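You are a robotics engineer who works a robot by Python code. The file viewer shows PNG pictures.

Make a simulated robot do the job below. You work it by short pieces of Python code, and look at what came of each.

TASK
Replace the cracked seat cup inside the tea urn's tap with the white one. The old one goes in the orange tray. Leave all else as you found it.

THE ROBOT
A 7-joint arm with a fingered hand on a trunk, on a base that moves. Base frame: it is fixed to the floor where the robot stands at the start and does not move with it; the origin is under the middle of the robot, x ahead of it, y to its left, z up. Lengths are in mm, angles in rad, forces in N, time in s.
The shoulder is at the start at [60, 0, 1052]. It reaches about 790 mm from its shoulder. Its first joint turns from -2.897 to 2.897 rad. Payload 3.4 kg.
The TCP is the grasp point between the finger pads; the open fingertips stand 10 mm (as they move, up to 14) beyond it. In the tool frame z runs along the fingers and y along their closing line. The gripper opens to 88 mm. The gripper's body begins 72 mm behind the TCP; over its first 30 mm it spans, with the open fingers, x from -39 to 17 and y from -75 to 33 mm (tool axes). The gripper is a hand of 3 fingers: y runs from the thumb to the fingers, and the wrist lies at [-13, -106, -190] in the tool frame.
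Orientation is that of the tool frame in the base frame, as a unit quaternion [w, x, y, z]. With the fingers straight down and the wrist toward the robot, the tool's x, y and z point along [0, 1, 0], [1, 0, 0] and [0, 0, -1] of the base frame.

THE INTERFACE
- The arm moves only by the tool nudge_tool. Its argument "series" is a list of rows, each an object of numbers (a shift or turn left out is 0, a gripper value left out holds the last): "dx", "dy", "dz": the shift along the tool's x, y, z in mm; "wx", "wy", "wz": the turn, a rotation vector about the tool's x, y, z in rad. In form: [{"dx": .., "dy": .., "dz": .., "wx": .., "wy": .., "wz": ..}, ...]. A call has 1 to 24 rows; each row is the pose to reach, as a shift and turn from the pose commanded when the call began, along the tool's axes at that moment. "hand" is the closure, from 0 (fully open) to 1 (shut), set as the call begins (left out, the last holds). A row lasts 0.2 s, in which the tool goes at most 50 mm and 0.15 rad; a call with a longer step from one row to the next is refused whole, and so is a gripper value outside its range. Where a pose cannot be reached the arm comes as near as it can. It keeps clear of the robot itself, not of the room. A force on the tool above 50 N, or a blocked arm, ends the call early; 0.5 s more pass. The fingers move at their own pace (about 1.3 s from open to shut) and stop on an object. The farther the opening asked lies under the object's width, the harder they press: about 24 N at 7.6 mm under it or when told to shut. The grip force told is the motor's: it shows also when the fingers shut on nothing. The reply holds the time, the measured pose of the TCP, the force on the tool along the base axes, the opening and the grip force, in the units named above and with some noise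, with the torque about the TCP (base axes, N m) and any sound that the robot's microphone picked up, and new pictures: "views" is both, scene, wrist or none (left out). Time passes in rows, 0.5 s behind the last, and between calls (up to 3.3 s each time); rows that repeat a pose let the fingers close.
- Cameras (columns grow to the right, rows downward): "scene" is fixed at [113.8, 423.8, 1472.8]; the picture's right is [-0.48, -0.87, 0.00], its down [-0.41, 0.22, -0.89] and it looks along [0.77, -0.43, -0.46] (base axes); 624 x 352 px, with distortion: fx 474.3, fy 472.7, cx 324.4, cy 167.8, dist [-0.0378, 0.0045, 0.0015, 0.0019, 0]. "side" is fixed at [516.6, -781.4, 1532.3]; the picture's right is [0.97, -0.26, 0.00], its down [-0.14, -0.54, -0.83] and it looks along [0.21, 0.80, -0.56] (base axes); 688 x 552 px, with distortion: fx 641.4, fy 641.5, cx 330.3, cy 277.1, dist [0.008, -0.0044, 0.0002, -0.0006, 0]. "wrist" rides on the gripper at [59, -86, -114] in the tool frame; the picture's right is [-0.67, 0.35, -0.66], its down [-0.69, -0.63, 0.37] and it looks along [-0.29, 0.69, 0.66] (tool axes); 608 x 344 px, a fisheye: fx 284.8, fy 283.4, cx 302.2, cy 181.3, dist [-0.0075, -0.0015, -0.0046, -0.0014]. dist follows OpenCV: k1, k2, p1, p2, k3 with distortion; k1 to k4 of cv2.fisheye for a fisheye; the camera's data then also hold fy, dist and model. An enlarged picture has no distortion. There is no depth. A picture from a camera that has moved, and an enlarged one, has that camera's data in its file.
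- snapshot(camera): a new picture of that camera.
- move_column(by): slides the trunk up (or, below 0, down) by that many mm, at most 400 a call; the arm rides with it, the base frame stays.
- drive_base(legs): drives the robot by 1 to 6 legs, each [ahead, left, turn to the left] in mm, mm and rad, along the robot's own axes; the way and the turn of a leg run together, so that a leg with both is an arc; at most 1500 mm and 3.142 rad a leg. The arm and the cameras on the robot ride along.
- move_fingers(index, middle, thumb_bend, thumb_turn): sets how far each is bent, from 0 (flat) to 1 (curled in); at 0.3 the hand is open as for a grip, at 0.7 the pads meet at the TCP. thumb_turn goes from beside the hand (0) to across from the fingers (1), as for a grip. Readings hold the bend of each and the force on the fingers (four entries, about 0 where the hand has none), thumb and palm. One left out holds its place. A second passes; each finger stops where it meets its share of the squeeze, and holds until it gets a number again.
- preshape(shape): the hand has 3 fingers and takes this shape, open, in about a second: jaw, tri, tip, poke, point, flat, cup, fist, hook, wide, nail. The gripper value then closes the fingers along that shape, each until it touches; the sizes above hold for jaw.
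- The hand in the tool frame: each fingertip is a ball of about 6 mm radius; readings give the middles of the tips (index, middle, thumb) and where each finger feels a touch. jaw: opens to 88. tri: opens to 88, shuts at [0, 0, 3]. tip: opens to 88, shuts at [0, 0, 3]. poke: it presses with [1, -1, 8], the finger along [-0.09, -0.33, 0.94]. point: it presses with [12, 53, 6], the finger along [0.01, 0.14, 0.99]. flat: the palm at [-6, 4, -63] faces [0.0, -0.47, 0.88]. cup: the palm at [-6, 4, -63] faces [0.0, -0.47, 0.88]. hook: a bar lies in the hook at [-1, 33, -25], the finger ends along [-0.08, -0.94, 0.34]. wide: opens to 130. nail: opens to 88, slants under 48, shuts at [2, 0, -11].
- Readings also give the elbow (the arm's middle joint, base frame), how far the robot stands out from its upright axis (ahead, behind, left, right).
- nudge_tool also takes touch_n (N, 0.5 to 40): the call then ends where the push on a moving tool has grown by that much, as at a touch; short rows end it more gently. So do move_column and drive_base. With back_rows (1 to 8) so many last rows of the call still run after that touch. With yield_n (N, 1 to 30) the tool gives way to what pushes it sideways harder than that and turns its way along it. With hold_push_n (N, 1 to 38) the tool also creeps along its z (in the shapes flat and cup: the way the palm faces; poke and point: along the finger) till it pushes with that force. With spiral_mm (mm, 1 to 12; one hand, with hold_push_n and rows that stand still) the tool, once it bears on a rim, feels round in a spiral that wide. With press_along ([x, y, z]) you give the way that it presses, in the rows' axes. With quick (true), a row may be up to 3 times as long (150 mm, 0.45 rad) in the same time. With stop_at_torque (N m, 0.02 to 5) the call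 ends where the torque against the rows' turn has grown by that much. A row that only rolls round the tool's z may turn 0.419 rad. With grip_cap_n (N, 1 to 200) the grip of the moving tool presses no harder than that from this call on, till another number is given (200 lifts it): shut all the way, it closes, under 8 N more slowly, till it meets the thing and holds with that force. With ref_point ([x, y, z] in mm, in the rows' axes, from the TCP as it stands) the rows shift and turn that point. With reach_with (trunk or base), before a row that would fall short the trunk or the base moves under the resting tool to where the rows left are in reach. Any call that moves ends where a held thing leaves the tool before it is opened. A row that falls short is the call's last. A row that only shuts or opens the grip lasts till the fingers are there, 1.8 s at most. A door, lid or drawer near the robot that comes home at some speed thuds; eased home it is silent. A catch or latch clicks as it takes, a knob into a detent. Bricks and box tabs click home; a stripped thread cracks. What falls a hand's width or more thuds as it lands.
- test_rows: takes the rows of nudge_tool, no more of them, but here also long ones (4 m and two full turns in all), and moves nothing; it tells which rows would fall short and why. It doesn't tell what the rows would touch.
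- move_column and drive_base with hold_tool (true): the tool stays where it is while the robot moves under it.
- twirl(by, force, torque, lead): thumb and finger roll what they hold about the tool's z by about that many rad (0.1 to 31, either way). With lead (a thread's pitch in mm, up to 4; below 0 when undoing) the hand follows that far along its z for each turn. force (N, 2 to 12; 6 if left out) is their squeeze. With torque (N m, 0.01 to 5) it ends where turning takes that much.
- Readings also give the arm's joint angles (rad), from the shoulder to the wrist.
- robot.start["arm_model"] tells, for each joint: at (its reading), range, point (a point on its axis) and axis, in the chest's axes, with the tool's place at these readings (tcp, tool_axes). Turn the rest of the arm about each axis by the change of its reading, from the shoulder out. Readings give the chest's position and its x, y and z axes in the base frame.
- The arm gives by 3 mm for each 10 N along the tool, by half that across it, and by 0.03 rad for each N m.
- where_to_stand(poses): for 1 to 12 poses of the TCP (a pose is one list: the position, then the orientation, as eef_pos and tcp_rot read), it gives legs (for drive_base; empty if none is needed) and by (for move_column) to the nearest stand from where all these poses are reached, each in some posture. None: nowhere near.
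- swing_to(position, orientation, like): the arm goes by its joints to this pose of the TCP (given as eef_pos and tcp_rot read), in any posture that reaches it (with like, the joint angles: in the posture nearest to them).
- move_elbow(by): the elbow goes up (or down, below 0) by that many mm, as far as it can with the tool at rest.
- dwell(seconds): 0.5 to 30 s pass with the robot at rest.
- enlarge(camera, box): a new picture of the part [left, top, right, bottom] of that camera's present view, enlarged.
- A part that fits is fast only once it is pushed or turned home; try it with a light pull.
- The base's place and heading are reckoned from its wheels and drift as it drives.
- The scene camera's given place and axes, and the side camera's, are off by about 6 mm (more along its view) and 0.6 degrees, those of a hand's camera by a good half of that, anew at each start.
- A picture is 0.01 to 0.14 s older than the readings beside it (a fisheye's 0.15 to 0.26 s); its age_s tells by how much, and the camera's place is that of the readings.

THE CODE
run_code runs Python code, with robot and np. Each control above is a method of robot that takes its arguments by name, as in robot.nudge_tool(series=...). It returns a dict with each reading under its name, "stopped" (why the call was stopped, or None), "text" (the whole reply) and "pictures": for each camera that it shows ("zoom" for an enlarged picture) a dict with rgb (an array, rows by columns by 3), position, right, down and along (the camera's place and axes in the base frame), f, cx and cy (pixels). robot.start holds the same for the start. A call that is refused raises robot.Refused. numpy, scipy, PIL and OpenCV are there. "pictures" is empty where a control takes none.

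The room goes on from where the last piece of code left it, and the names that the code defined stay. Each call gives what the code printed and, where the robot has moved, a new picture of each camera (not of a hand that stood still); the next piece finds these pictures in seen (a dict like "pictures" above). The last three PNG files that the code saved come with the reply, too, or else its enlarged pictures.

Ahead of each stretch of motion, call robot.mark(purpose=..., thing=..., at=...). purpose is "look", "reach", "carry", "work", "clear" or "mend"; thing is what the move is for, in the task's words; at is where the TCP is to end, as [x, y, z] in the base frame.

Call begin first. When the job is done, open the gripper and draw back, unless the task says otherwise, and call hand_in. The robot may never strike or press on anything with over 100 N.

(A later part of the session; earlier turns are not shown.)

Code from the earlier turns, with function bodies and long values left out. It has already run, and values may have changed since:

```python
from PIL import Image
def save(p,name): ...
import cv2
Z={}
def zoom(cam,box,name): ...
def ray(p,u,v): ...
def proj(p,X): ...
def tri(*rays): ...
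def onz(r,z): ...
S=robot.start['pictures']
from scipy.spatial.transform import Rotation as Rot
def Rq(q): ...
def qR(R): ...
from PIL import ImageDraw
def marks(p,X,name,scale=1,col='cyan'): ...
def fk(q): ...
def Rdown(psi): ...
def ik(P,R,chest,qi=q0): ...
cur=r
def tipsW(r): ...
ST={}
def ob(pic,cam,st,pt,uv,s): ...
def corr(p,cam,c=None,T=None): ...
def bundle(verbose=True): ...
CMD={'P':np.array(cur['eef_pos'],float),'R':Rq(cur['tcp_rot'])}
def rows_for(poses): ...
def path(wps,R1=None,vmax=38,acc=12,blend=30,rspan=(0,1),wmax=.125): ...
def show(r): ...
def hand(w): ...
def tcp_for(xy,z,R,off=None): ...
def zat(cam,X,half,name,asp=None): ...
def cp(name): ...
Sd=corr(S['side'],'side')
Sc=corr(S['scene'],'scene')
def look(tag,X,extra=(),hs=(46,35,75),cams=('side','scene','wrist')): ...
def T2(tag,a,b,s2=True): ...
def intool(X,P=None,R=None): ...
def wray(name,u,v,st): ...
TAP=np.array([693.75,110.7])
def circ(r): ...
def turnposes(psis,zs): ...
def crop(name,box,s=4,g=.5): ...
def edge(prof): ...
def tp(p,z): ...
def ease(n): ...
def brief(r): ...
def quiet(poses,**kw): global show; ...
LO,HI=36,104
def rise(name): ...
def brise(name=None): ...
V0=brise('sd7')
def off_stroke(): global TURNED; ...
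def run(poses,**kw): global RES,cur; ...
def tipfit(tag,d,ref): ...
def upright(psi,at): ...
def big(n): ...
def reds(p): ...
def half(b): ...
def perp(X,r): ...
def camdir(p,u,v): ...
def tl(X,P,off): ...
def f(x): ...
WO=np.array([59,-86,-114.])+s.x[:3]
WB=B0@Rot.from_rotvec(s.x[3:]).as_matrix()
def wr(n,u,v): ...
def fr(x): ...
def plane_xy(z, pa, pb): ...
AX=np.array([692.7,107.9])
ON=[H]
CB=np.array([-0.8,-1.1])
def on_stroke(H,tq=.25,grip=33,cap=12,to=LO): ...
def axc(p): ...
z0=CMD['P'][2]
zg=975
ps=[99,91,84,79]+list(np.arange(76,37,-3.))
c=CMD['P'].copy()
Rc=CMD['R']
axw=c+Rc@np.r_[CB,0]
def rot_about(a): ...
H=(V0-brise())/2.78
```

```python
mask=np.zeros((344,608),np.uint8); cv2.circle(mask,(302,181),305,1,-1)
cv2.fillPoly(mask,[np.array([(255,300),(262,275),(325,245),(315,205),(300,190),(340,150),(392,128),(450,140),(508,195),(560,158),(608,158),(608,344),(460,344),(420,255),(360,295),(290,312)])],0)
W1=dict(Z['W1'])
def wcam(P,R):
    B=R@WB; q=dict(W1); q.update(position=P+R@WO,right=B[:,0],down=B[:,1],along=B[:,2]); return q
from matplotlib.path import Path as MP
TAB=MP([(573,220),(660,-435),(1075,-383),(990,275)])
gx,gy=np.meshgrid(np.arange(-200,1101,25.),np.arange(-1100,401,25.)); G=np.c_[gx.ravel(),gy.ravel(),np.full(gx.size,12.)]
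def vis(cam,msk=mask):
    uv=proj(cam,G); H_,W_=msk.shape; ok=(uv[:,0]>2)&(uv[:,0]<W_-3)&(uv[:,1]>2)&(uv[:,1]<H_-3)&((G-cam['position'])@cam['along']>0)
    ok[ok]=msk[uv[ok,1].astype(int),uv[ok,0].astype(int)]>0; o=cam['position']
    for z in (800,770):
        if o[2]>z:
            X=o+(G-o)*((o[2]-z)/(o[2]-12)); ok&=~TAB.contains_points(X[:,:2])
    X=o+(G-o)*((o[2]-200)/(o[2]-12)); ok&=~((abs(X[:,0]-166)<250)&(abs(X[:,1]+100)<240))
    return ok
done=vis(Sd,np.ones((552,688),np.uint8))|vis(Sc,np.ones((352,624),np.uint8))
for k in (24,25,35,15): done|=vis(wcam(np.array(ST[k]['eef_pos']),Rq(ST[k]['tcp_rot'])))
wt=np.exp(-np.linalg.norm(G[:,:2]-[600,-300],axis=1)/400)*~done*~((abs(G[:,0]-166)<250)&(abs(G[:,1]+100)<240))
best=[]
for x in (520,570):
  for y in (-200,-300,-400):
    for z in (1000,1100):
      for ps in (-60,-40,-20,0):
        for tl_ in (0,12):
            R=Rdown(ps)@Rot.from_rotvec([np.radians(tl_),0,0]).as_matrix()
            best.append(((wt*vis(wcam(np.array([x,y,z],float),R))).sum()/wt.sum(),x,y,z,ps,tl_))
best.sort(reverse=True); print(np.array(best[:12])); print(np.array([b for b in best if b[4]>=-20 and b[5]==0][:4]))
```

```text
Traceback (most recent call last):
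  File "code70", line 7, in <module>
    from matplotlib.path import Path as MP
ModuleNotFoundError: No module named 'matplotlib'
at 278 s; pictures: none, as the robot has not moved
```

```python
TABP=np.array([(573,220),(660,-435),(1075,-383),(990,275)],float)
def inside(X):
    ok=np.ones(len(X),bool)
    for a,b in zip(TABP,np.roll(TABP,-1,0)): ok&=((b[0]-a[0])*(X[:,1]-a[1])-(b[1]-a[1])*(X[:,0]-a[0]))>0
    return ok
gx,gy=np.meshgrid(np.arange(-200,1101,25.),np.arange(-1100,401,25.)); G=np.c_[gx.ravel(),gy.ravel(),np.full(gx.size,12.)]
def vis(cam,msk=mask):
    uv=proj(cam,G); H_,W_=msk.shape; ok=(uv[:,0]>2)&(uv[:,0]<W_-3)&(uv[:,1]>2)&(uv[:,1]<H_-3)&((G-cam['position'])@cam['along']>0)
    ok[ok]=msk[uv[ok,1].astype(int),uv[ok,0].astype(int)]>0; o=cam['position']
    for z in (800,770):
        if o[2]>z:
            X=o+(G-o)*((o[2]-z)/(o[2]-12)); ok&=~inside(X[:,:2])
    X=o+(G-o)*((o[2]-200)/(o[2]-12)); ok&=~((abs(X[:,0]-166)<250)&(abs(X[:,1]+100)<240))
    return ok
done=vis(Sd,np.ones((552,688),np.uint8))|vis(Sc,np.ones((352,624),np.uint8))
for k in (24,25,35,15): done|=vis(wcam(np.array(ST[k]['eef_pos']),Rq(ST[k]['tcp_rot'])))
wt=np.exp(-np.linalg.norm(G[:,:2]-[600,-300],axis=1)/400)*~done*~((abs(G[:,0]-166)<250)&(abs(G[:,1]+100)<240))
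best=[]
for x in (520,570):
  for y in (-200,-300,-400):
    for z in (1000,1100):
      for ps in (-60,-40,-20,0):
        for tl_ in (0,12):
            R=Rdown(ps)@Rot.from_rotvec([np.radians(tl_),0,0]).as_matrix()
            best.append(((wt*vis(wcam(np.array([x,y,z],float),R))).sum()/wt.sum(),x,y,z,ps,tl_))
best.sort(reverse=True); print(np.array(best[:8])); print(np.array([b for b in best if b[4]>=-20 and b[5]==0][:4]))
for row in done.reshape(gx.shape)[::-3]: print(''.join('#' if v else '.' for v in row))
```

```text
[[   0.62  520.   -400.   1000.      0.     12.  ]
 [   0.59  520.   -400.   1000.    -20.     12.  ]
 [   0.57  520.   -400.   1100.      0.     12.  ]
 [   0.56  520.   -400.   1000.    -40.     12.  ]
 [   0.55  520.   -400.   1000.    -60.     12.  ]
 [   0.54  520.   -400.   1100.    -60.     12.  ]
 [   0.54  520.   -400.   1000.      0.      0.  ]
 [   0.54  520.   -400.   1000.    -20.      0.  ]]
[[   0.54  520.   -400.   1000.      0.      0.  ]
 [   0.54  520.   -400.   1000.    -20.      0.  ]
 [   0.49  520.   -300.   1000.    -20.      0.  ]
 [   0.47  520.   -400.   1100.    -20.      0.  ]]
......##################################.............
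...............#########################.............
.................#######################.............
.......................##################............
.......................##################............
.......................###################...........
.......................###################...........
.......................###################...........
.......................####################..........
.......................##################............
......................###################............
.......................###################..........#
..................................................###
.................................................####
...............................................######
.............................................########
............................................#########
..........................................###########
........................................#############
.......................................##############
.....................................################
at 278 s; pictures: none, as the robot has not moved
```

```python
c=CMD['P'].copy(); Rc=CMD['R']
robot.mark(purpose='clear',thing="tap's bonnet",at=[float(x) for x in c+[0,0,62]])
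r=run([(c,Rc)]+[(c+[0,0,z],Rc) for z in (8,26,48,62)],hand=hand(54))
RL=Rdown(-10)@Rot.from_rotvec([np.radians(10),0,0]).as_matrix()
goal=np.array([535,-385,1000.])
pp=path([[640,-40,1045],goal],RL,blend=60,vmax=44,acc=14,rspan=(0.15,1))
t=robot.test_rows(series=rows_for(pp))['text']; print(t); assert 'every row' in t
robot.mark(purpose='look',thing="tap's red handle",at=[float(x) for x in goal])
r=run(pp); ST[42]=r; print(r['joint angles'])
p=robot.snapshot(camera='wrist')['pictures']['wrist']; Z['W42']=p; print(reds(p))
def bright(p,name,g=.5,s=2):
    a=p['rgb'].astype(float); Image.fromarray((255*(a/255)**g).astype(np.uint8)).resize((a.shape[1]*s,a.shape[0]*s),Image.LANCZOS).save(name)
bright(p,'z1.png')
```

```text
t 280.4 pos [692.0, 109.8, 1036.7] cmd [ 690.96  110.75 1036.8 ] yaw 59.5 zax [   0.3   -0.3 -100. ] F [0.5, -0.9, -0.8] T [-0.03, -0.04, 0.04] w 55.2 gf 0.0 stop None
    finger forces: [0.0, 0.1, 0.0, 0.1, 0.0, 0.0]
    fingertips: [[4.8, 33.1, 4.4], [-8.6, 33.4, 3.9], [0.2, -34.2, 3.9]]
    joints allow a turn about the tool's z of: [2.443, -1.047]
every row is in reach
fingertips at the last pose, as now bent (base frame): [[565.0, -386.0, 989.0], [563.0, -400.0, 989.0], [500.0, -379.0, 1002.0]]
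t 283.9 pos [532.6, -385.9, 997.0] cmd [ 535. -385. 1000.] yaw -10.3 zax [-17.8   3.3 -98.3] F [-0.6, 0.5, -0.8] T [-0.01, -0.01, -0.01] w 55.2 gf 0.1 stop None
    finger forces: [0.1, 0.0, 0.0, 0.1, 0.0, 0.0]
    fingertips: [[4.8, 33.1, 4.4], [-8.6, 33.4, 3.9], [0.2, -34.2, 3.9]]
    joints allow a turn about the tool's z of: [2.967, -1.745]
[0.859, 0.159, -0.031, 1.85, 0.419, 0.815, -0.944]
[([134.0, 2.0], 58), ([171.0, 13.0], 120), ([175.0, 1.0], 16), ([191.0, 0.0], 6), ([273.0, 1.0], 13), ([197.0, 4.0], 4), ([208.0, 8.0], 57), ([170.0, 13.0], 4), ([139.0, 18.0], 6), ([145.0, 22.0], 11), ([154.0, 28.0], 4), ([157.0, 30.0], 7), ([165.0, 33.0], 11)]
at 284 s; pictures: scene, wrist, side, z1.png
```

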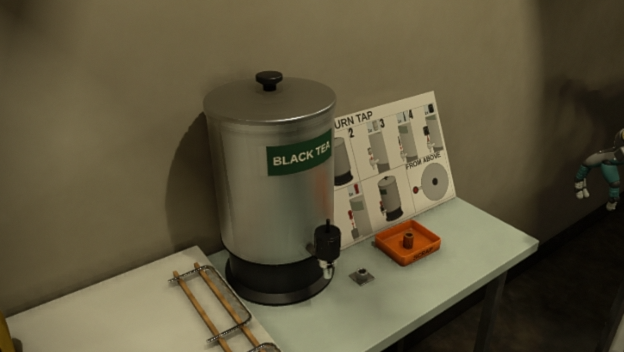

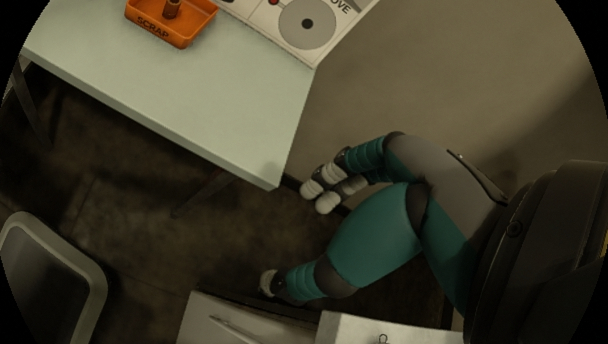

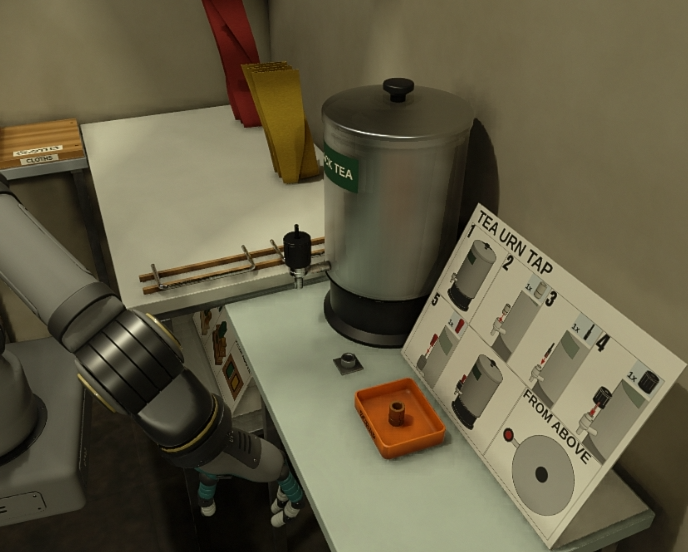

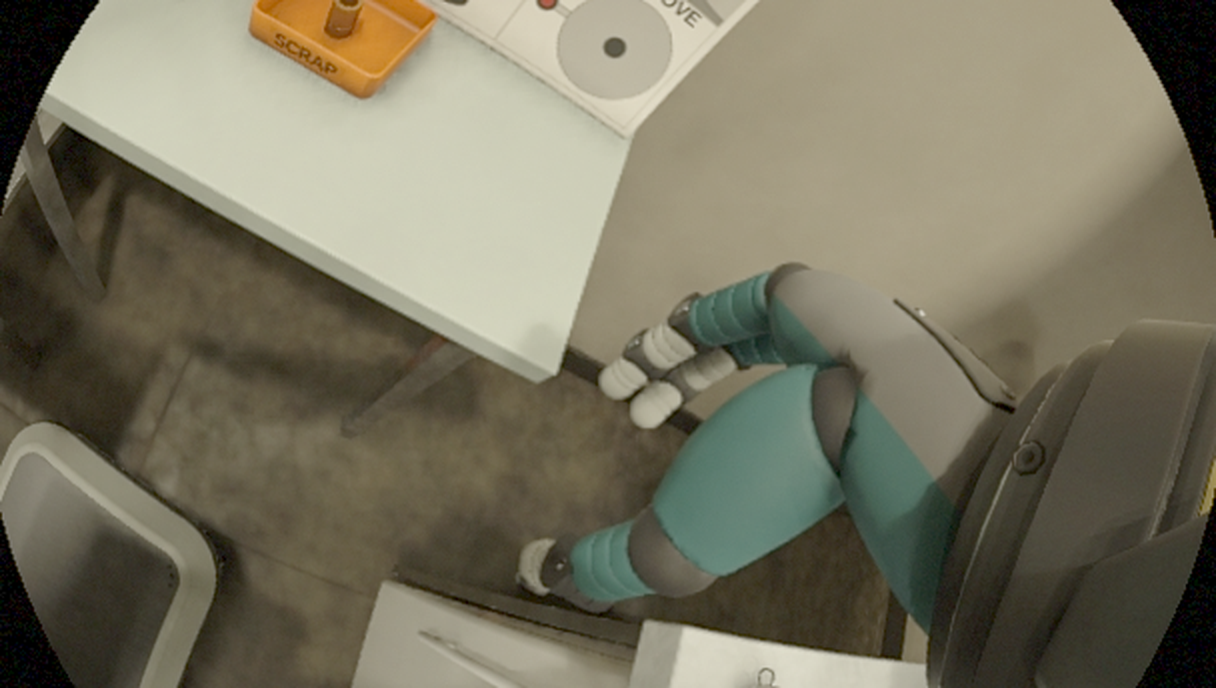

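```python
for i,b in enumerate([[0,50,170,220],[130,160,310,340],[340,230,470,344]]):
    p=robot.enlarge(camera='wrist',box=b)['pictures']['zoom']; bright(p,'z%d.png'%(i+1),.45,1); print(reds(p)[:8])
cam=wcam(np.array(ST[42]['eef_pos']),Rq(ST[42]['tcp_rot']))
for n,uv,z in [('leg R',(174,215),0),('leg L',(50,148),0),('cab corner',(197,286),0),('cab far',(320,312),0),('skirting',(290,188),0),('skirting2',(345,215),0),('base corner',(105,285),200),('base corner2',(22,212),200)]: print(n,onz(ray(cam,*uv),z))
done|=vis(cam)
print('x from -200 to 1100 ->, y from 400 down to -1100')
for row in done.reshape(gx.shape)[::-3]: print(''.join('#' if v else '.' for v in row))
```

```text
[([417.0, 188.0], 244), ([489.0, 182.0], 18), ([374.0, 215.0], 169), ([370.0, 238.0], 9), ([553.0, 260.0], 9), ([445.0, 287.0], 35), ([384.0, 322.0], 2320), ([602.0, 322.0], 8)]
[]
[]
leg R [ 714.51 -393.67    0.  ]
leg L [635.64 196.21   0.  ]
cab corner [ 511.18 -606.28    0.  ]
cab far [  636.68 -1216.25     0.  ]
skirting [1119.25 -800.32    0.  ]
skirting2 [ 1179.09 -1166.9      0.  ]
base corner [ 359.97 -290.01  200.  ]
base corner2 [385.69  67.02 200.  ]
x from -200 to 1100 ->, y from 400 down to -1100
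......######################################.........
...............##############################........
.................############################........
.......................#######################.......
.......................#######################.......
.......................#######################.......
.......................########################......
.......................########################......
.......................#########################.....
.......................#########################.....
.............###################################.....
...............##################################...#
.................################################.###
..................###################################
....................#################################
.....................################################
......................###############################
.......................########......################
.........................######.........#############
..........................#####........##############
..........................#######....################
at 284 s; pictures: z1.png, z2.png, z3.png
```

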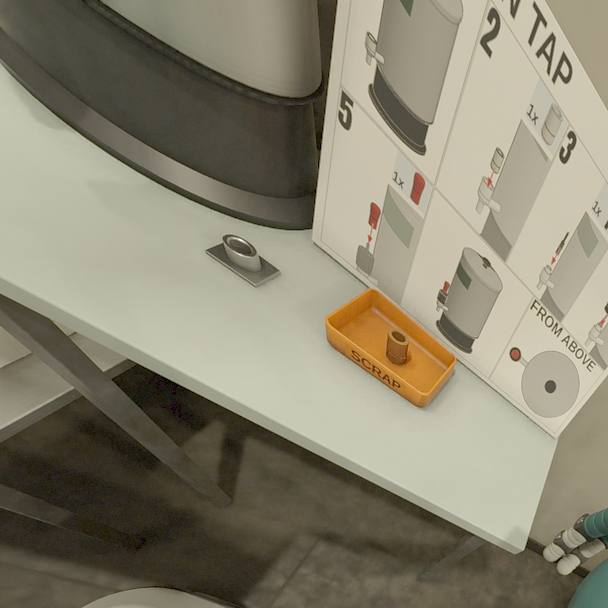

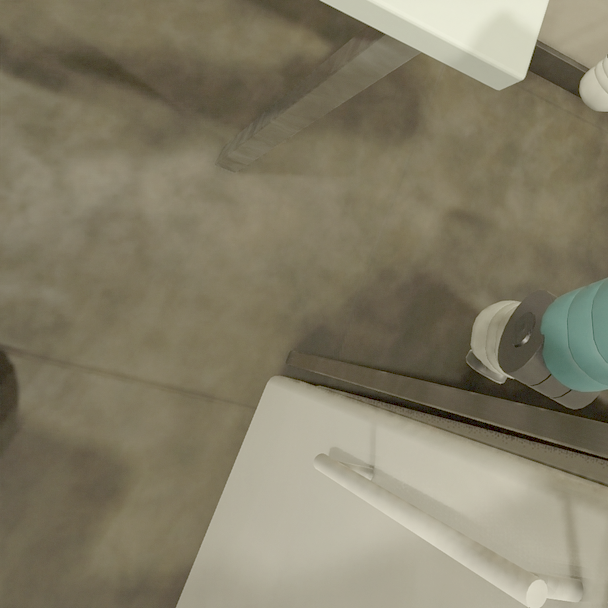

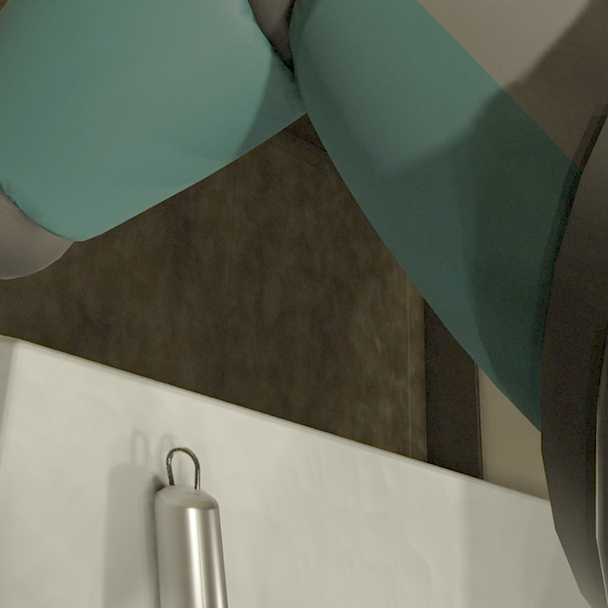

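```python
for i,b in enumerate([[0,200,150,344],[0,290,300,344],[0,0,60,344]]):
    try:
        p=robot.enlarge(camera='wrist',box=b)['pictures']['zoom']; bright(p,'z%d.png'%(i+1),.45,1); print(b,p['f'],p['cx'],p['cy'],reds(p)[:8]); Z['x%d'%i]=p
    except robot.Refused as e: print(e)
```

```text
[0, 200, 150, 344] 293.6 629.3 -21.6 [([34.0, 269.0], 1584)]
[0, 290, 300, 344] 284.6 610.1 -2.4 [([33.0, 280.0], 1488)]
[0, 0, 60, 344] 141.8 303.8 303.8 [([232.0, 104.0], 57), ([208.0, 119.0], 39), ([248.0, 160.0], 4), ([213.0, 179.0], 717), ([210.0, 180.0], 5), ([222.0, 187.0], 24), ([222.0, 197.0], 151), ([199.0, 191.0], 4)]
at 284 s; pictures: z1.png, z2.png, z3.png
```

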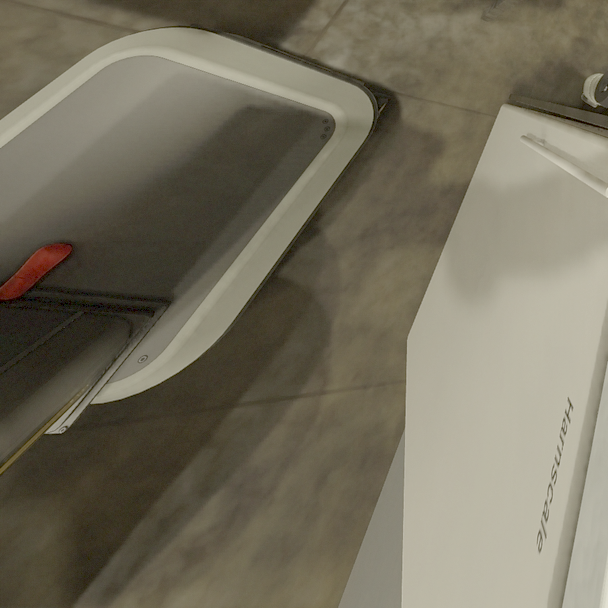

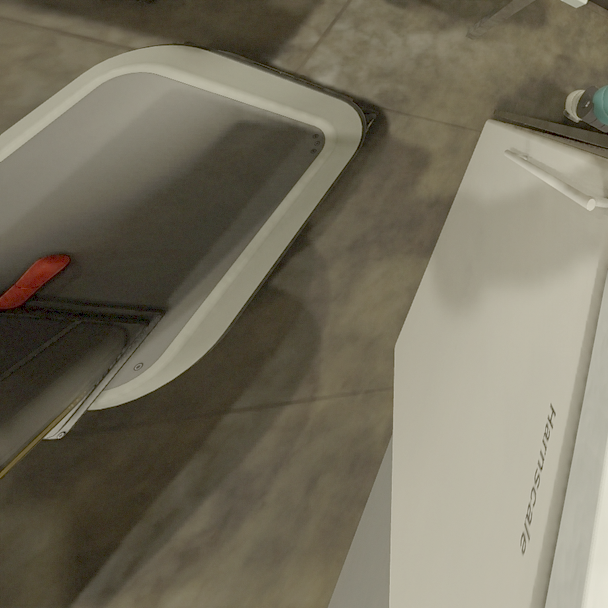

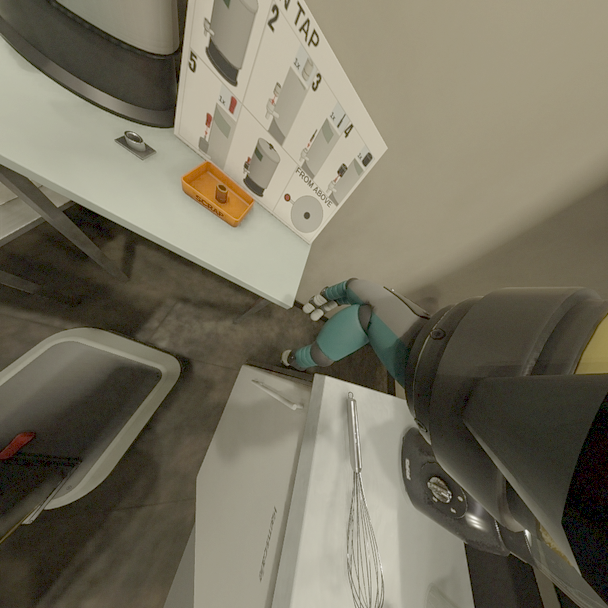

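```python
P42=np.array(ST[42]['eef_pos']); R42=Rq(ST[42]['tcp_rot'])
def wworld(p,u,v,P,R):
    o,d=wr(p,u,v); return P+R@o,R@d
for z in (150,200,250,300,350):
    print(z,[onz(wworld(Z['x0'],*uv,P42,R42),z)[:2] for uv in [(66,248),(5,294),(168,302),(65,433),(143,359),(372,112),(165,28),(205,352)]])
print(cur['text'])
p=robot.enlarge(camera='side',box=[0,320,120,540])['pictures']['zoom']; bright(p,'z1.png',.55,2); Z['sd_base']=p
for i,b in enumerate([[0,290,40,344],[0,250,70,344]]):
    try:
        p=robot.enlarge(camera='wrist',box=b)['pictures']['zoom']; bright(p,'z%d.png'%(i+2),.45,1); print(b,p['f'],p['cx'],p['cy'],reds(p)[:8]); Z['y%d'%i]=p
    except robot.Refused as e: print(e)
```

```text
150 [array([ 65.96, -53.47]), array([  9.91, -41.5 ]), array([  19.2 , -214.09]), array([-123.67, -220.23]), array([ -47.1, -239.3]), array([ 363.92, -289.56]), array([379.62,  93.39]), array([ -35.4, -308.2])]
200 [array([ 87.17, -66.8 ]), array([ 33.99, -55.45]), array([  42.81, -219.2 ]), array([ -92.75, -225.03]), array([ -20.11, -243.12]), array([ 369.88, -290.81]), array([384.77,  72.53]), array([  -9.  , -308.49])]
250 [array([108.38, -80.14]), array([ 58.07, -69.4 ]), array([  66.41, -224.31]), array([ -61.83, -229.83]), array([   6.89, -246.95]), array([ 375.84, -292.06]), array([389.93,  51.68]), array([  17.4 , -308.79])]
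300 [array([129.59, -93.47]), array([ 82.15, -83.35]), array([  90.01, -229.43]), array([ -30.92, -234.63]), array([  33.89, -250.77]), array([ 381.8 , -293.32]), array([395.08,  30.83]), array([  43.8 , -309.09])]
350 [array([ 150.8 , -106.81]), array([106.23, -97.29]), array([ 113.62, -234.54]), array([   0.  , -239.43]), array([  60.89, -254.59]), array([ 387.75, -294.57]), array([400.24,   9.97]), array([  70.19, -309.39])]
time: 283.9
eef_pos: [532.6, -385.9, 997.0]
tcp_rot: [-0.07, 0.765, 0.638, -0.058]
contact_force: [-0.6, 0.5, -0.8]
wrist_torque: [-0.01, -0.01, -0.01]
grip_width: 55.2
gripper_force: 0.1
shape: jaw
bend: [0.45, 0.46, 0.45, 0.99]
finger forces: [0.1, 0.0, 0.0, 0.1, 0.0, 0.0]
fingertips: [[4.8, 33.1, 4.4], [-8.6, 33.4, 3.9], [0.2, -34.2, 3.9]]
joint angles: [0.859, 0.159, -0.031, 1.85, 0.419, 0.815, -0.944]
elbow: [276.3, -157.9, 1305.0]
joints allow a turn about the tool's z of: [2.967, -1.745]
trunk travel left (down, up): [-525.0, 65.0]
robot x, y, heading: [166.1, -99.6, 0.009]
stands out: [426.0, 260.0, 260.0, 341.0]
chest position: [166.8, -99.3, 1051.3]
chest axes: [[1.0, 0.0014, 0.0005], [-0.0014, 1.0, -0.0001], [-0.0005, 0.0001, 1.0]]
[0, 290, 40, 344] 398.0 853.3 -245.6 [([47.0, 149.0], 2986)]
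[0, 250, 70, 344] 335.0 718.3 -110.6 [([40.0, 221.0], 2024)]
at 284 s; pictures: z1.png, z2.png, z3.png
```

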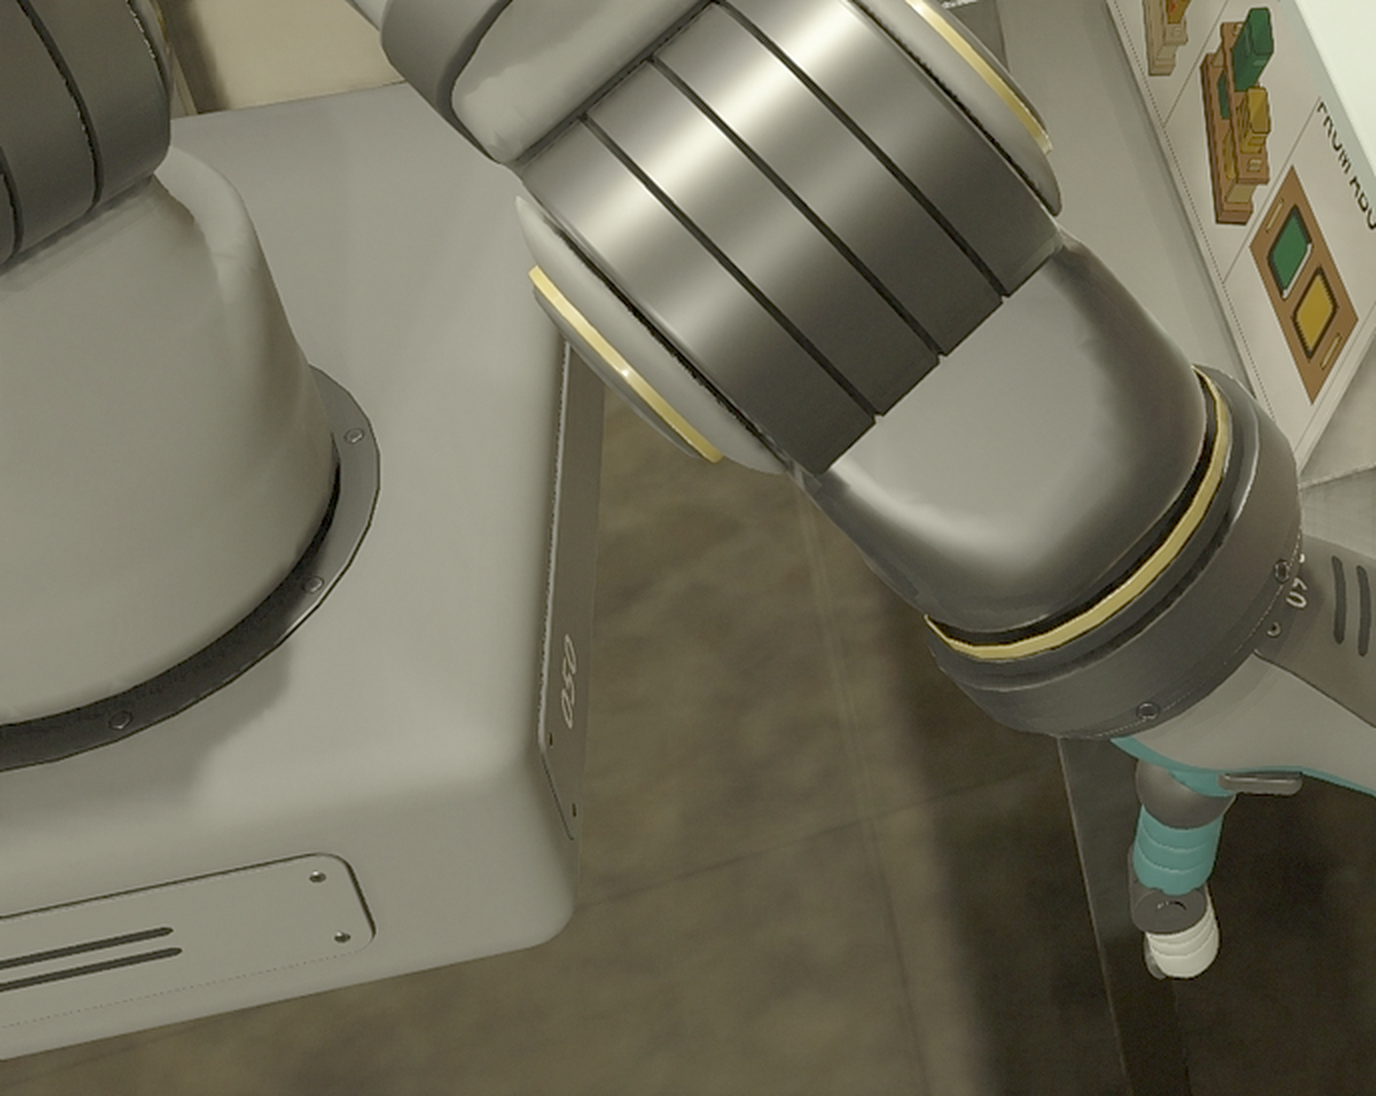

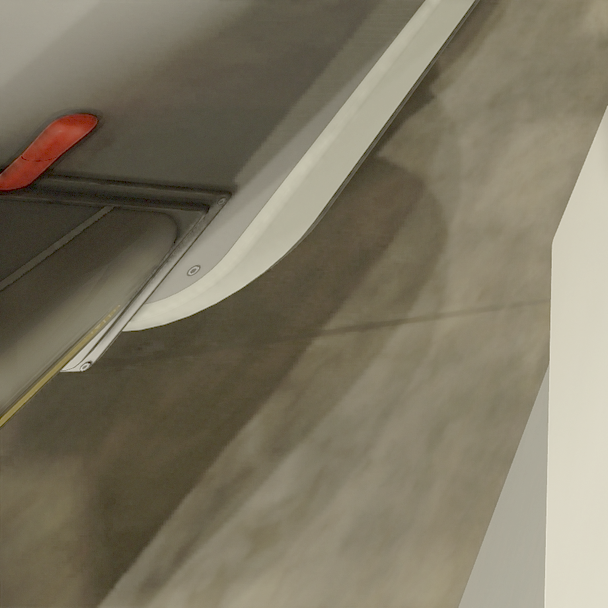

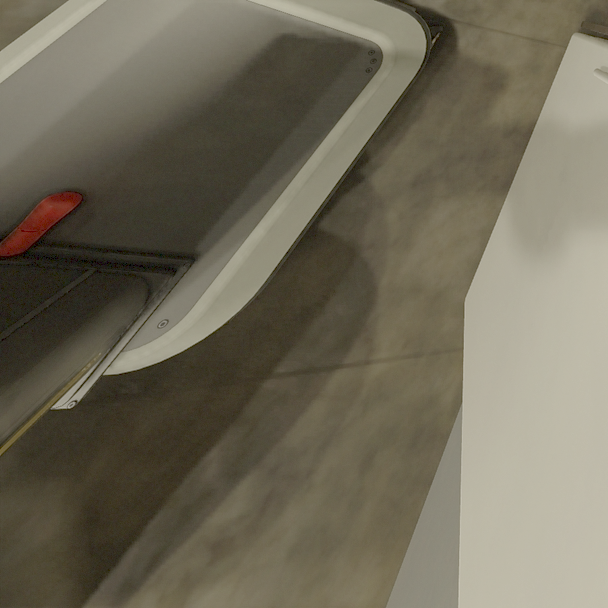

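```python
Sd=corr(S['side'],'side')
for z in (800,830,850,870): print(z,[onz(ray(Sd,*uv),z)[:2] for uv in [(76,478),(85,335),(46,410),(0,466)]])
for z in (700,730,750,770): print('bottom',z,onz(ray(Sd,83,508),z)[:2])
def Rgrab(side,leanw,leanf,yaw=0):
    # side=+1: wrist on the robot's left; leanw toward the wrist, leanf toward the front
    R=Rdown(-90*side+yaw)@Rot.from_rotvec([np.radians(-leanw),0,0]).as_matrix()
    return Rot.from_rotvec([0,np.radians(leanf),0]).as_matrix()@R
HX=np.array([92.,-76.,243.])
for side,lw,lf in [(1,15,30),(1,10,50),(-1,15,45)]:
    R=Rgrab(side,lw,lf); print('=====',side,lw,lf,'wrist',HX+R@[-13,-106,-190],'z',R[:,2])
    for dz in (0,40):
        print(dz,robot.test_rows(series=rows_for([(HX+[0,0,dz],R)]))['text'])
```

```text
800 [array([ 320.98, -132.12]), array([316.18, 193.49]), array([267.28,  15.77]), array([215.35, -82.91])]
830 [array([ 328.91, -158.85]), array([324.3 , 153.49]), array([277.4 , -16.99]), array([ 227.58, -111.65])]
850 [array([ 334.19, -176.68]), array([329.71, 126.83]), array([284.14, -38.83]), array([ 235.74, -130.81])]
870 [array([ 339.48, -194.5 ]), array([335.13, 100.16]), array([290.88, -60.66]), array([ 243.89, -149.97])]
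bottom 700 [ 308.42 -103.82]
bottom 730 [ 315.85 -128.37]
bottom 750 [ 320.81 -144.74]
bottom 770 [ 325.76 -161.11]
===== 1 15 30 wrist [158.79  75.56 384.68] z [-0.48 -0.26 -0.84]
0 would fall short: row 1 (row 1: joint 4 at its end (1 is at the shoulder); short by 743.0 mm and 1.134 rad; no clear posture reaches the last pose from here; it does with the base 0.0 mm ahead and 300.0 to the left and the trunk moved by -300.0; with reach_with the robot looks for a place from which the rows are in reach)
fingertips at the last pose, as now bent (base frame): [[96.0, -105.0, 245.0], [84.0, -105.0, 252.0], [84.0, -40.0, 234.0]]
40 would fall short: row 1 (row 1: joint 4 at its end (1 is at the shoulder); short by 712.0 mm and 1.117 rad; no clear posture reaches the last pose from here; it does with the base -71.0 mm ahead and -71.0 to the left and the trunk moved by -300.0; with reach_with the robot looks for a place from which the rows are in reach)
fingertips at the last pose, as now bent (base frame): [[96.0, -105.0, 285.0], [84.0, -105.0, 292.0], [84.0, -40.0, 274.0]]
===== 1 10 50 wrist [212.88  61.38 361.4 ] z [-0.75 -0.17 -0.63]
0 would fall short: row 1 (row 1: joint 4 at its end (1 is at the shoulder); short by 723.0 mm and 1.152 rad; no clear posture reaches the last pose from here; it does with the base 0.0 mm ahead and 300.0 to the left and the trunk moved by -300.0; with reach_with the robot looks for a place from which the rows are in reach)
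fingertips at the last pose, as now bent (base frame): [[94.0, -106.0, 241.0], [85.0, -106.0, 252.0], [83.0, -39.0, 238.0]]
40 would fall short: row 1 (row 1: joint 4 at its end (1 is at the shoulder); short by 699.0 mm and 1.169 rad; no clear posture reaches the last pose from here; it does with the base -100.0 mm ahead and 0.0 to the left and the trunk moved by -300.0; with reach_with the robot looks for a place from which the rows are in reach)
fingertips at the last pose, as now bent (base frame): [[94.0, -106.0, 281.0], [85.0, -106.0, 292.0], [83.0, -39.0, 278.0]]
===== -1 15 45 wrist [ 211.57 -227.56  344.18] z [-0.68  0.26 -0.68]
0 would fall short: row 1 (row 1: joint 2 at its end (1 is at the shoulder); short by 244.0 mm and 0.454 rad; no clear posture reaches the last pose from here; with reach_with the robot looks for a place from which the rows are in reach)
fingertips at the last pose, as now bent (base frame): [[89.0, -39.0, 251.0], [99.0, -39.0, 241.0], [81.0, -104.0, 235.0]]
40 would fall short: row 1 (row 1: joint 2 at its end (1 is at the shoulder); short by 206.0 mm and 0.401 rad; the last pose is in reach with the trunk moved by -250.0 mm; with reach_with the robot looks for a place from which the rows are in reach)
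fingertips at the last pose, as now bent (base frame): [[90.0, -40.0, 291.0], [99.0, -40.0, 281.0], [81.0, -104.0, 275.0]]
at 284 s; pictures: scene, wrist, side
```

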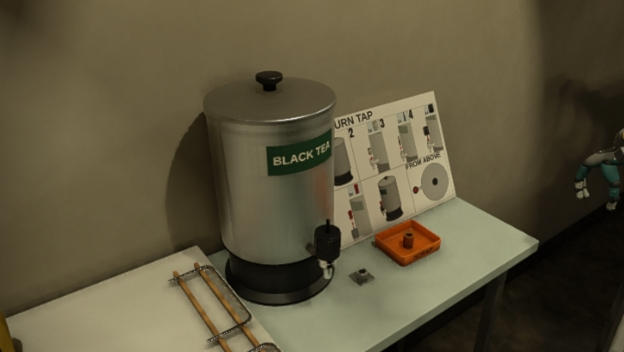

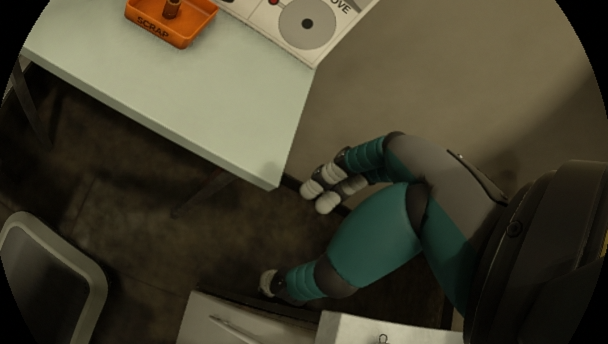

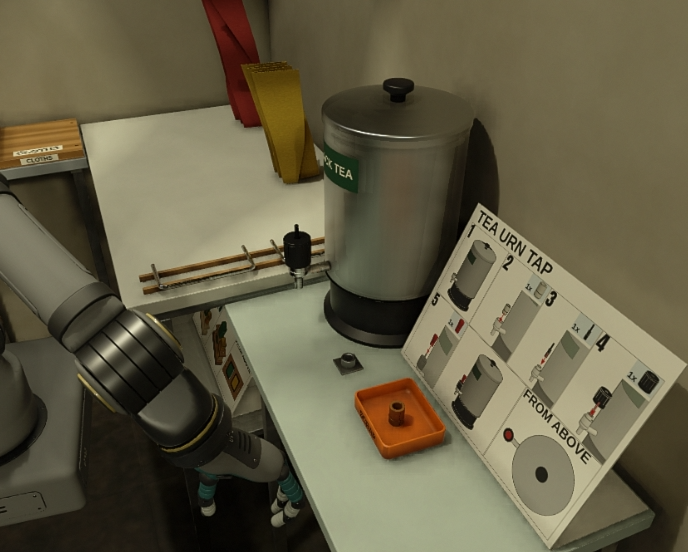

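```python
BASE=np.array([166.1,-99.6,0]); RBASE=Rot.from_rotvec([0,0,0.002]).as_matrix()
def rb(X): return RBASE.T@(np.array(X)-BASE)
p=Z['x0']; im=np.clip(255*(p['rgb']/255.)**.45,0,255).astype(np.uint8)
Image.fromarray(im[:450,:420]).resize((1260,1350),Image.LANCZOS).save('z1.png')
for z in (200,220,240,260,280):
    print(z,'right',[rb(onz(wworld(p,*uv,P42,R42),z))[:2] for uv in [(325,146),(200,313)]],'left',[rb(onz(wworld(p,*uv,P42,R42),z))[:2] for uv in [(98,74),(2,145)]],'front',[rb(onz(wworld(p,*uv,P42,R42),z))[:2] for uv in [(165,58),(310,102)]])
def ortho(pic,P,R,z,name,x0=-200,x1=300,y0=-280,y1=280,s=2.,g=.45):
    cam=dict(pic); B=R@WB; cam.update(position=P+R@WO,right=B[:,0],down=B[:,1],along=B[:,2])
    ys,xs=np.meshgrid(np.arange(y1,y0,-1/s),np.arange(x1,x0,-1/s)); X=np.c_[xs.ravel(),ys.ravel(),np.full(xs.size,z)]@RBASE.T+BASE
    uv=proj(cam,X).astype(np.float32); o=cv2.remap(pic['rgb'],uv[:,0].reshape(xs.shape),uv[:,1].reshape(xs.shape),cv2.INTER_CUBIC)
    im=Image.fromarray((255*(o/255.)**g).astype(np.uint8)); d=ImageDraw.Draw(im)
    for x in range(int(np.ceil(x0/50))*50,int(x1),50):
        for y in range(int(np.ceil(y0/50))*50,int(y1),50):
            u,v=(y1-y)*s,(x1-x)*s; d.line([u-3,v,u+3,v],fill='cyan'); d.line([u,v-3,u,v+3],fill='cyan')
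            if y%100==0 and x%100==0: d.text((u+3,v+3),'%d,%d'%(x,y),fill='yellow')
    im.save(name)
ortho(p,P42,R42,240,'z2.png')
```

```text
200 right [array([ 122.18, -158.91]), array([-132.29, -166.64])] left [array([128.24, 179.01]), array([ 17.66, 182.56])] front [array([177.11, 136.54]), array([184.28, -84.57])]
220 right [array([ 126.32, -160.12]), array([-122.67, -167.69])] left [array([132.24, 170.5 ]), array([ 24.05, 173.98])] front [array([180.06, 128.95]), array([187.07, -87.38])]
240 right [array([ 130.45, -161.33]), array([-113.04, -168.73])] left [array([136.25, 162.  ]), array([ 30.44, 165.4 ])] front [array([183.01, 121.36]), array([189.87, -90.2 ])]
260 right [array([ 134.59, -162.54]), array([-103.41, -169.78])] left [array([140.25, 153.5 ]), array([ 36.83, 156.82])] front [array([185.96, 113.78]), array([192.66, -93.01])]
280 right [array([ 138.72, -163.75]), array([ -93.79, -170.82])] left [array([144.26, 145.  ]), array([ 43.22, 148.24])] front [array([188.91, 106.19]), array([195.46, -95.83])]
at 284 s; pictures: z1.png, z2.png
```

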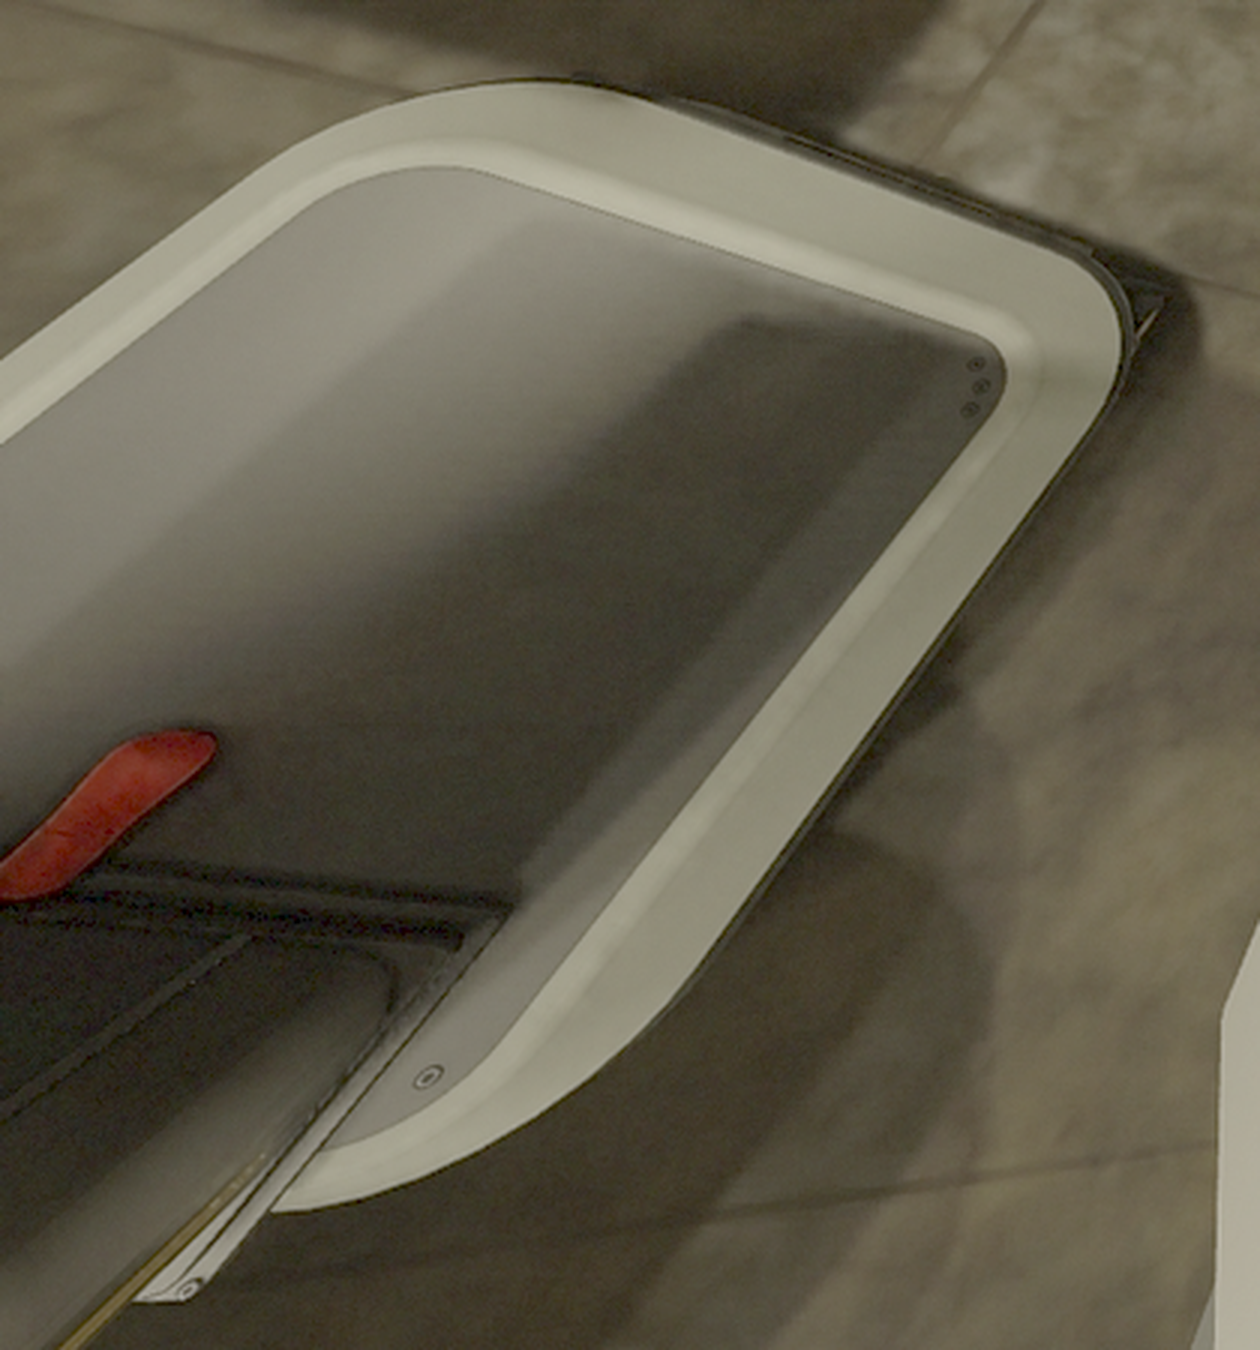

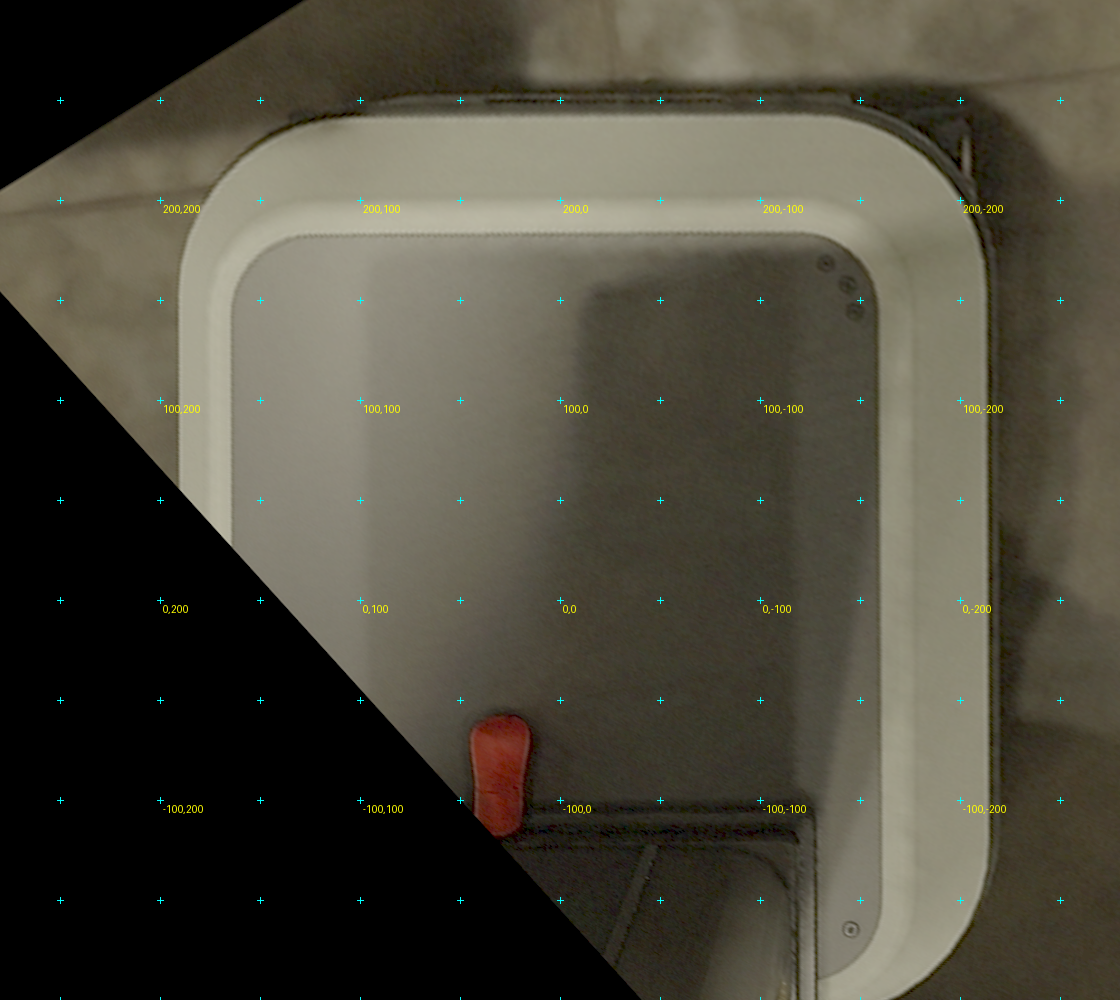

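```python
import time
hd=[rb(onz(wworld(Z['y0'],*uv,P42,R42),257)) for uv in [(88,119),(8,183)]]; print(hd)
HX=BASE+RBASE@np.array([-74,25,0.])
def verdict(P,R):
    t=robot.test_rows(series=rows_for([(P,R)]))['text']
    if 'every row' in t: return 'ok'
    if 'in reach with the trunk moved by' in t: return 'T'+t.split('in reach with the trunk moved by')[1].split('mm')[0]
    if 'another posture' in t or 'swing_to' in t: return t[:260]
    return '-'
t0=time.time()
for lw,lf,yaw in [(0,45,0),(0,60,0),(12,45,0),(0,35,0),(0,70,0)]:
    R=Rgrab(-1,lw,lf,yaw); print(lw,lf,yaw,rb(HX+[0,0,259]+R@[-13,-106,-190]),[(z,verdict(HX+[0,0,z],R)) for z in (280,268,259)],round(time.time()-t0))
```

```text
[array([-54.26,  19.31, 257.  ]), array([-105.05,   27.43,  257.  ])]
0 45 0 [ 69.33 -81.29 384.16] [(280, 'T -250.0 '), (268, 'T -250.0 '), (259, '-')] 1
0 60 0 [ 96.83 -81.34 342.74] [(280, 'T -250.0 '), (268, 'T -300.0 '), (259, '-')] 3
12 45 0 [  50.74 -118.44  365.64] [(280, 'T -250.0 '), (268, 'T -250.0 '), (259, '-')] 5
0 35 0 [ 45.42 -81.24 407.18] [(280, 'T -200.0 '), (268, 'T -200.0 '), (259, '-')] 6
0 70 0 [108.78 -81.37 311.77] [(280, 'T -300.0 '), (268, 'T -300.0 '), (259, '-')] 8
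at 284 s; pictures: scene, wrist, side
```

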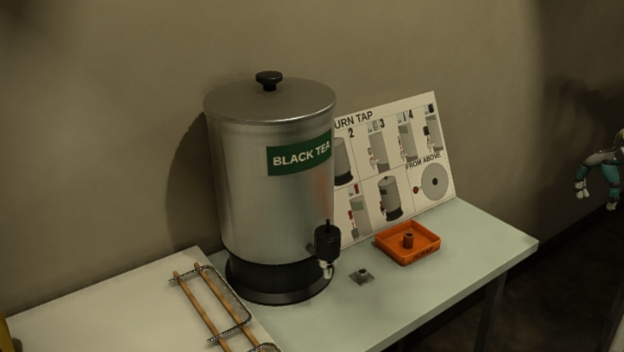

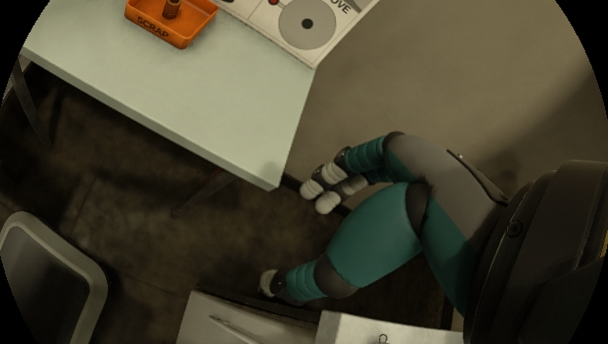

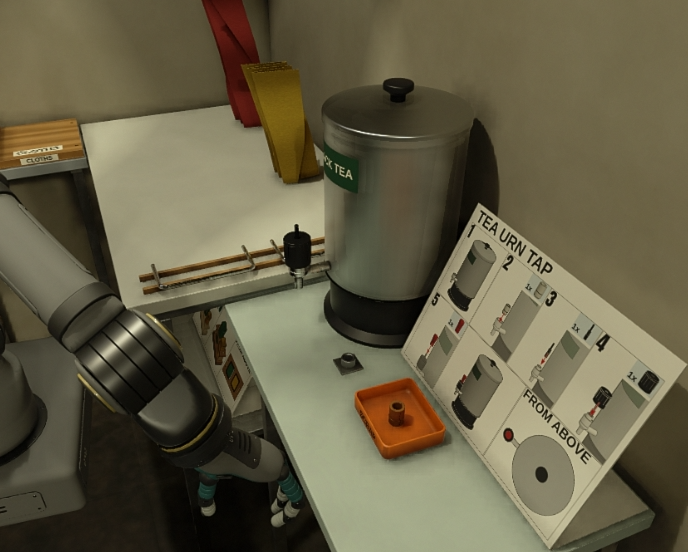

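```python
def lowest(xy,R,lo=250,hi=275):
    if verdict(np.r_[xy,hi],R)=='-': return None
    v=None
    while hi-lo>1.1:
        m=(lo+hi)/2; w=verdict(np.r_[xy,m],R)
        if w=='-': lo=m
        else: hi=m; v=w
    return round(hi,1),v
tipsN=np.array(cur['fingertips'])
for x in (-74,-40):
  for lw,lf,yaw in [(0,0,0),(0,15,0),(0,25,0),(0,35,0),(0,45,0),(0,60,0)]:
    R=Rgrab(-1,lw,lf,yaw); xy=(BASE+RBASE@np.array([x,23,0.]))[:2]; res=lowest(xy,R)
    print(x,lw,lf,res,None if res is None else (res[0]+(tipsN@R.T)[:,2]).round(1))
```

```text
-74 0 0 None None
-74 0 15 None None
-74 0 25 (262.5, 'T -200.0 ') [260.5 255.3 259. ]
-74 0 35 (264.1, 'T -250.0 ') [263.2 256.  261. ]
-74 0 45 (264.1, 'T -250.0 ') [264.4 255.3 261.5]
-74 0 60 (264.1, 'T -300.0 ') [266.1 254.7 262.3]
-40 0 0 None None
-40 0 15 (261.7, 'T -200.0 ') [258.7 255.7 258. ]
-40 0 25 (262.5, 'T -200.0 ') [260.5 255.3 259. ]
-40 0 35 (264.1, 'T -250.0 ') [263.2 256.  261. ]
-40 0 45 (264.1, 'T -250.0 ') [264.4 255.3 261.5]
-40 0 60 (264.1, 'T -300.0 ') [266.1 254.7 262.3]
at 284 s; pictures: scene, wrist, side
```

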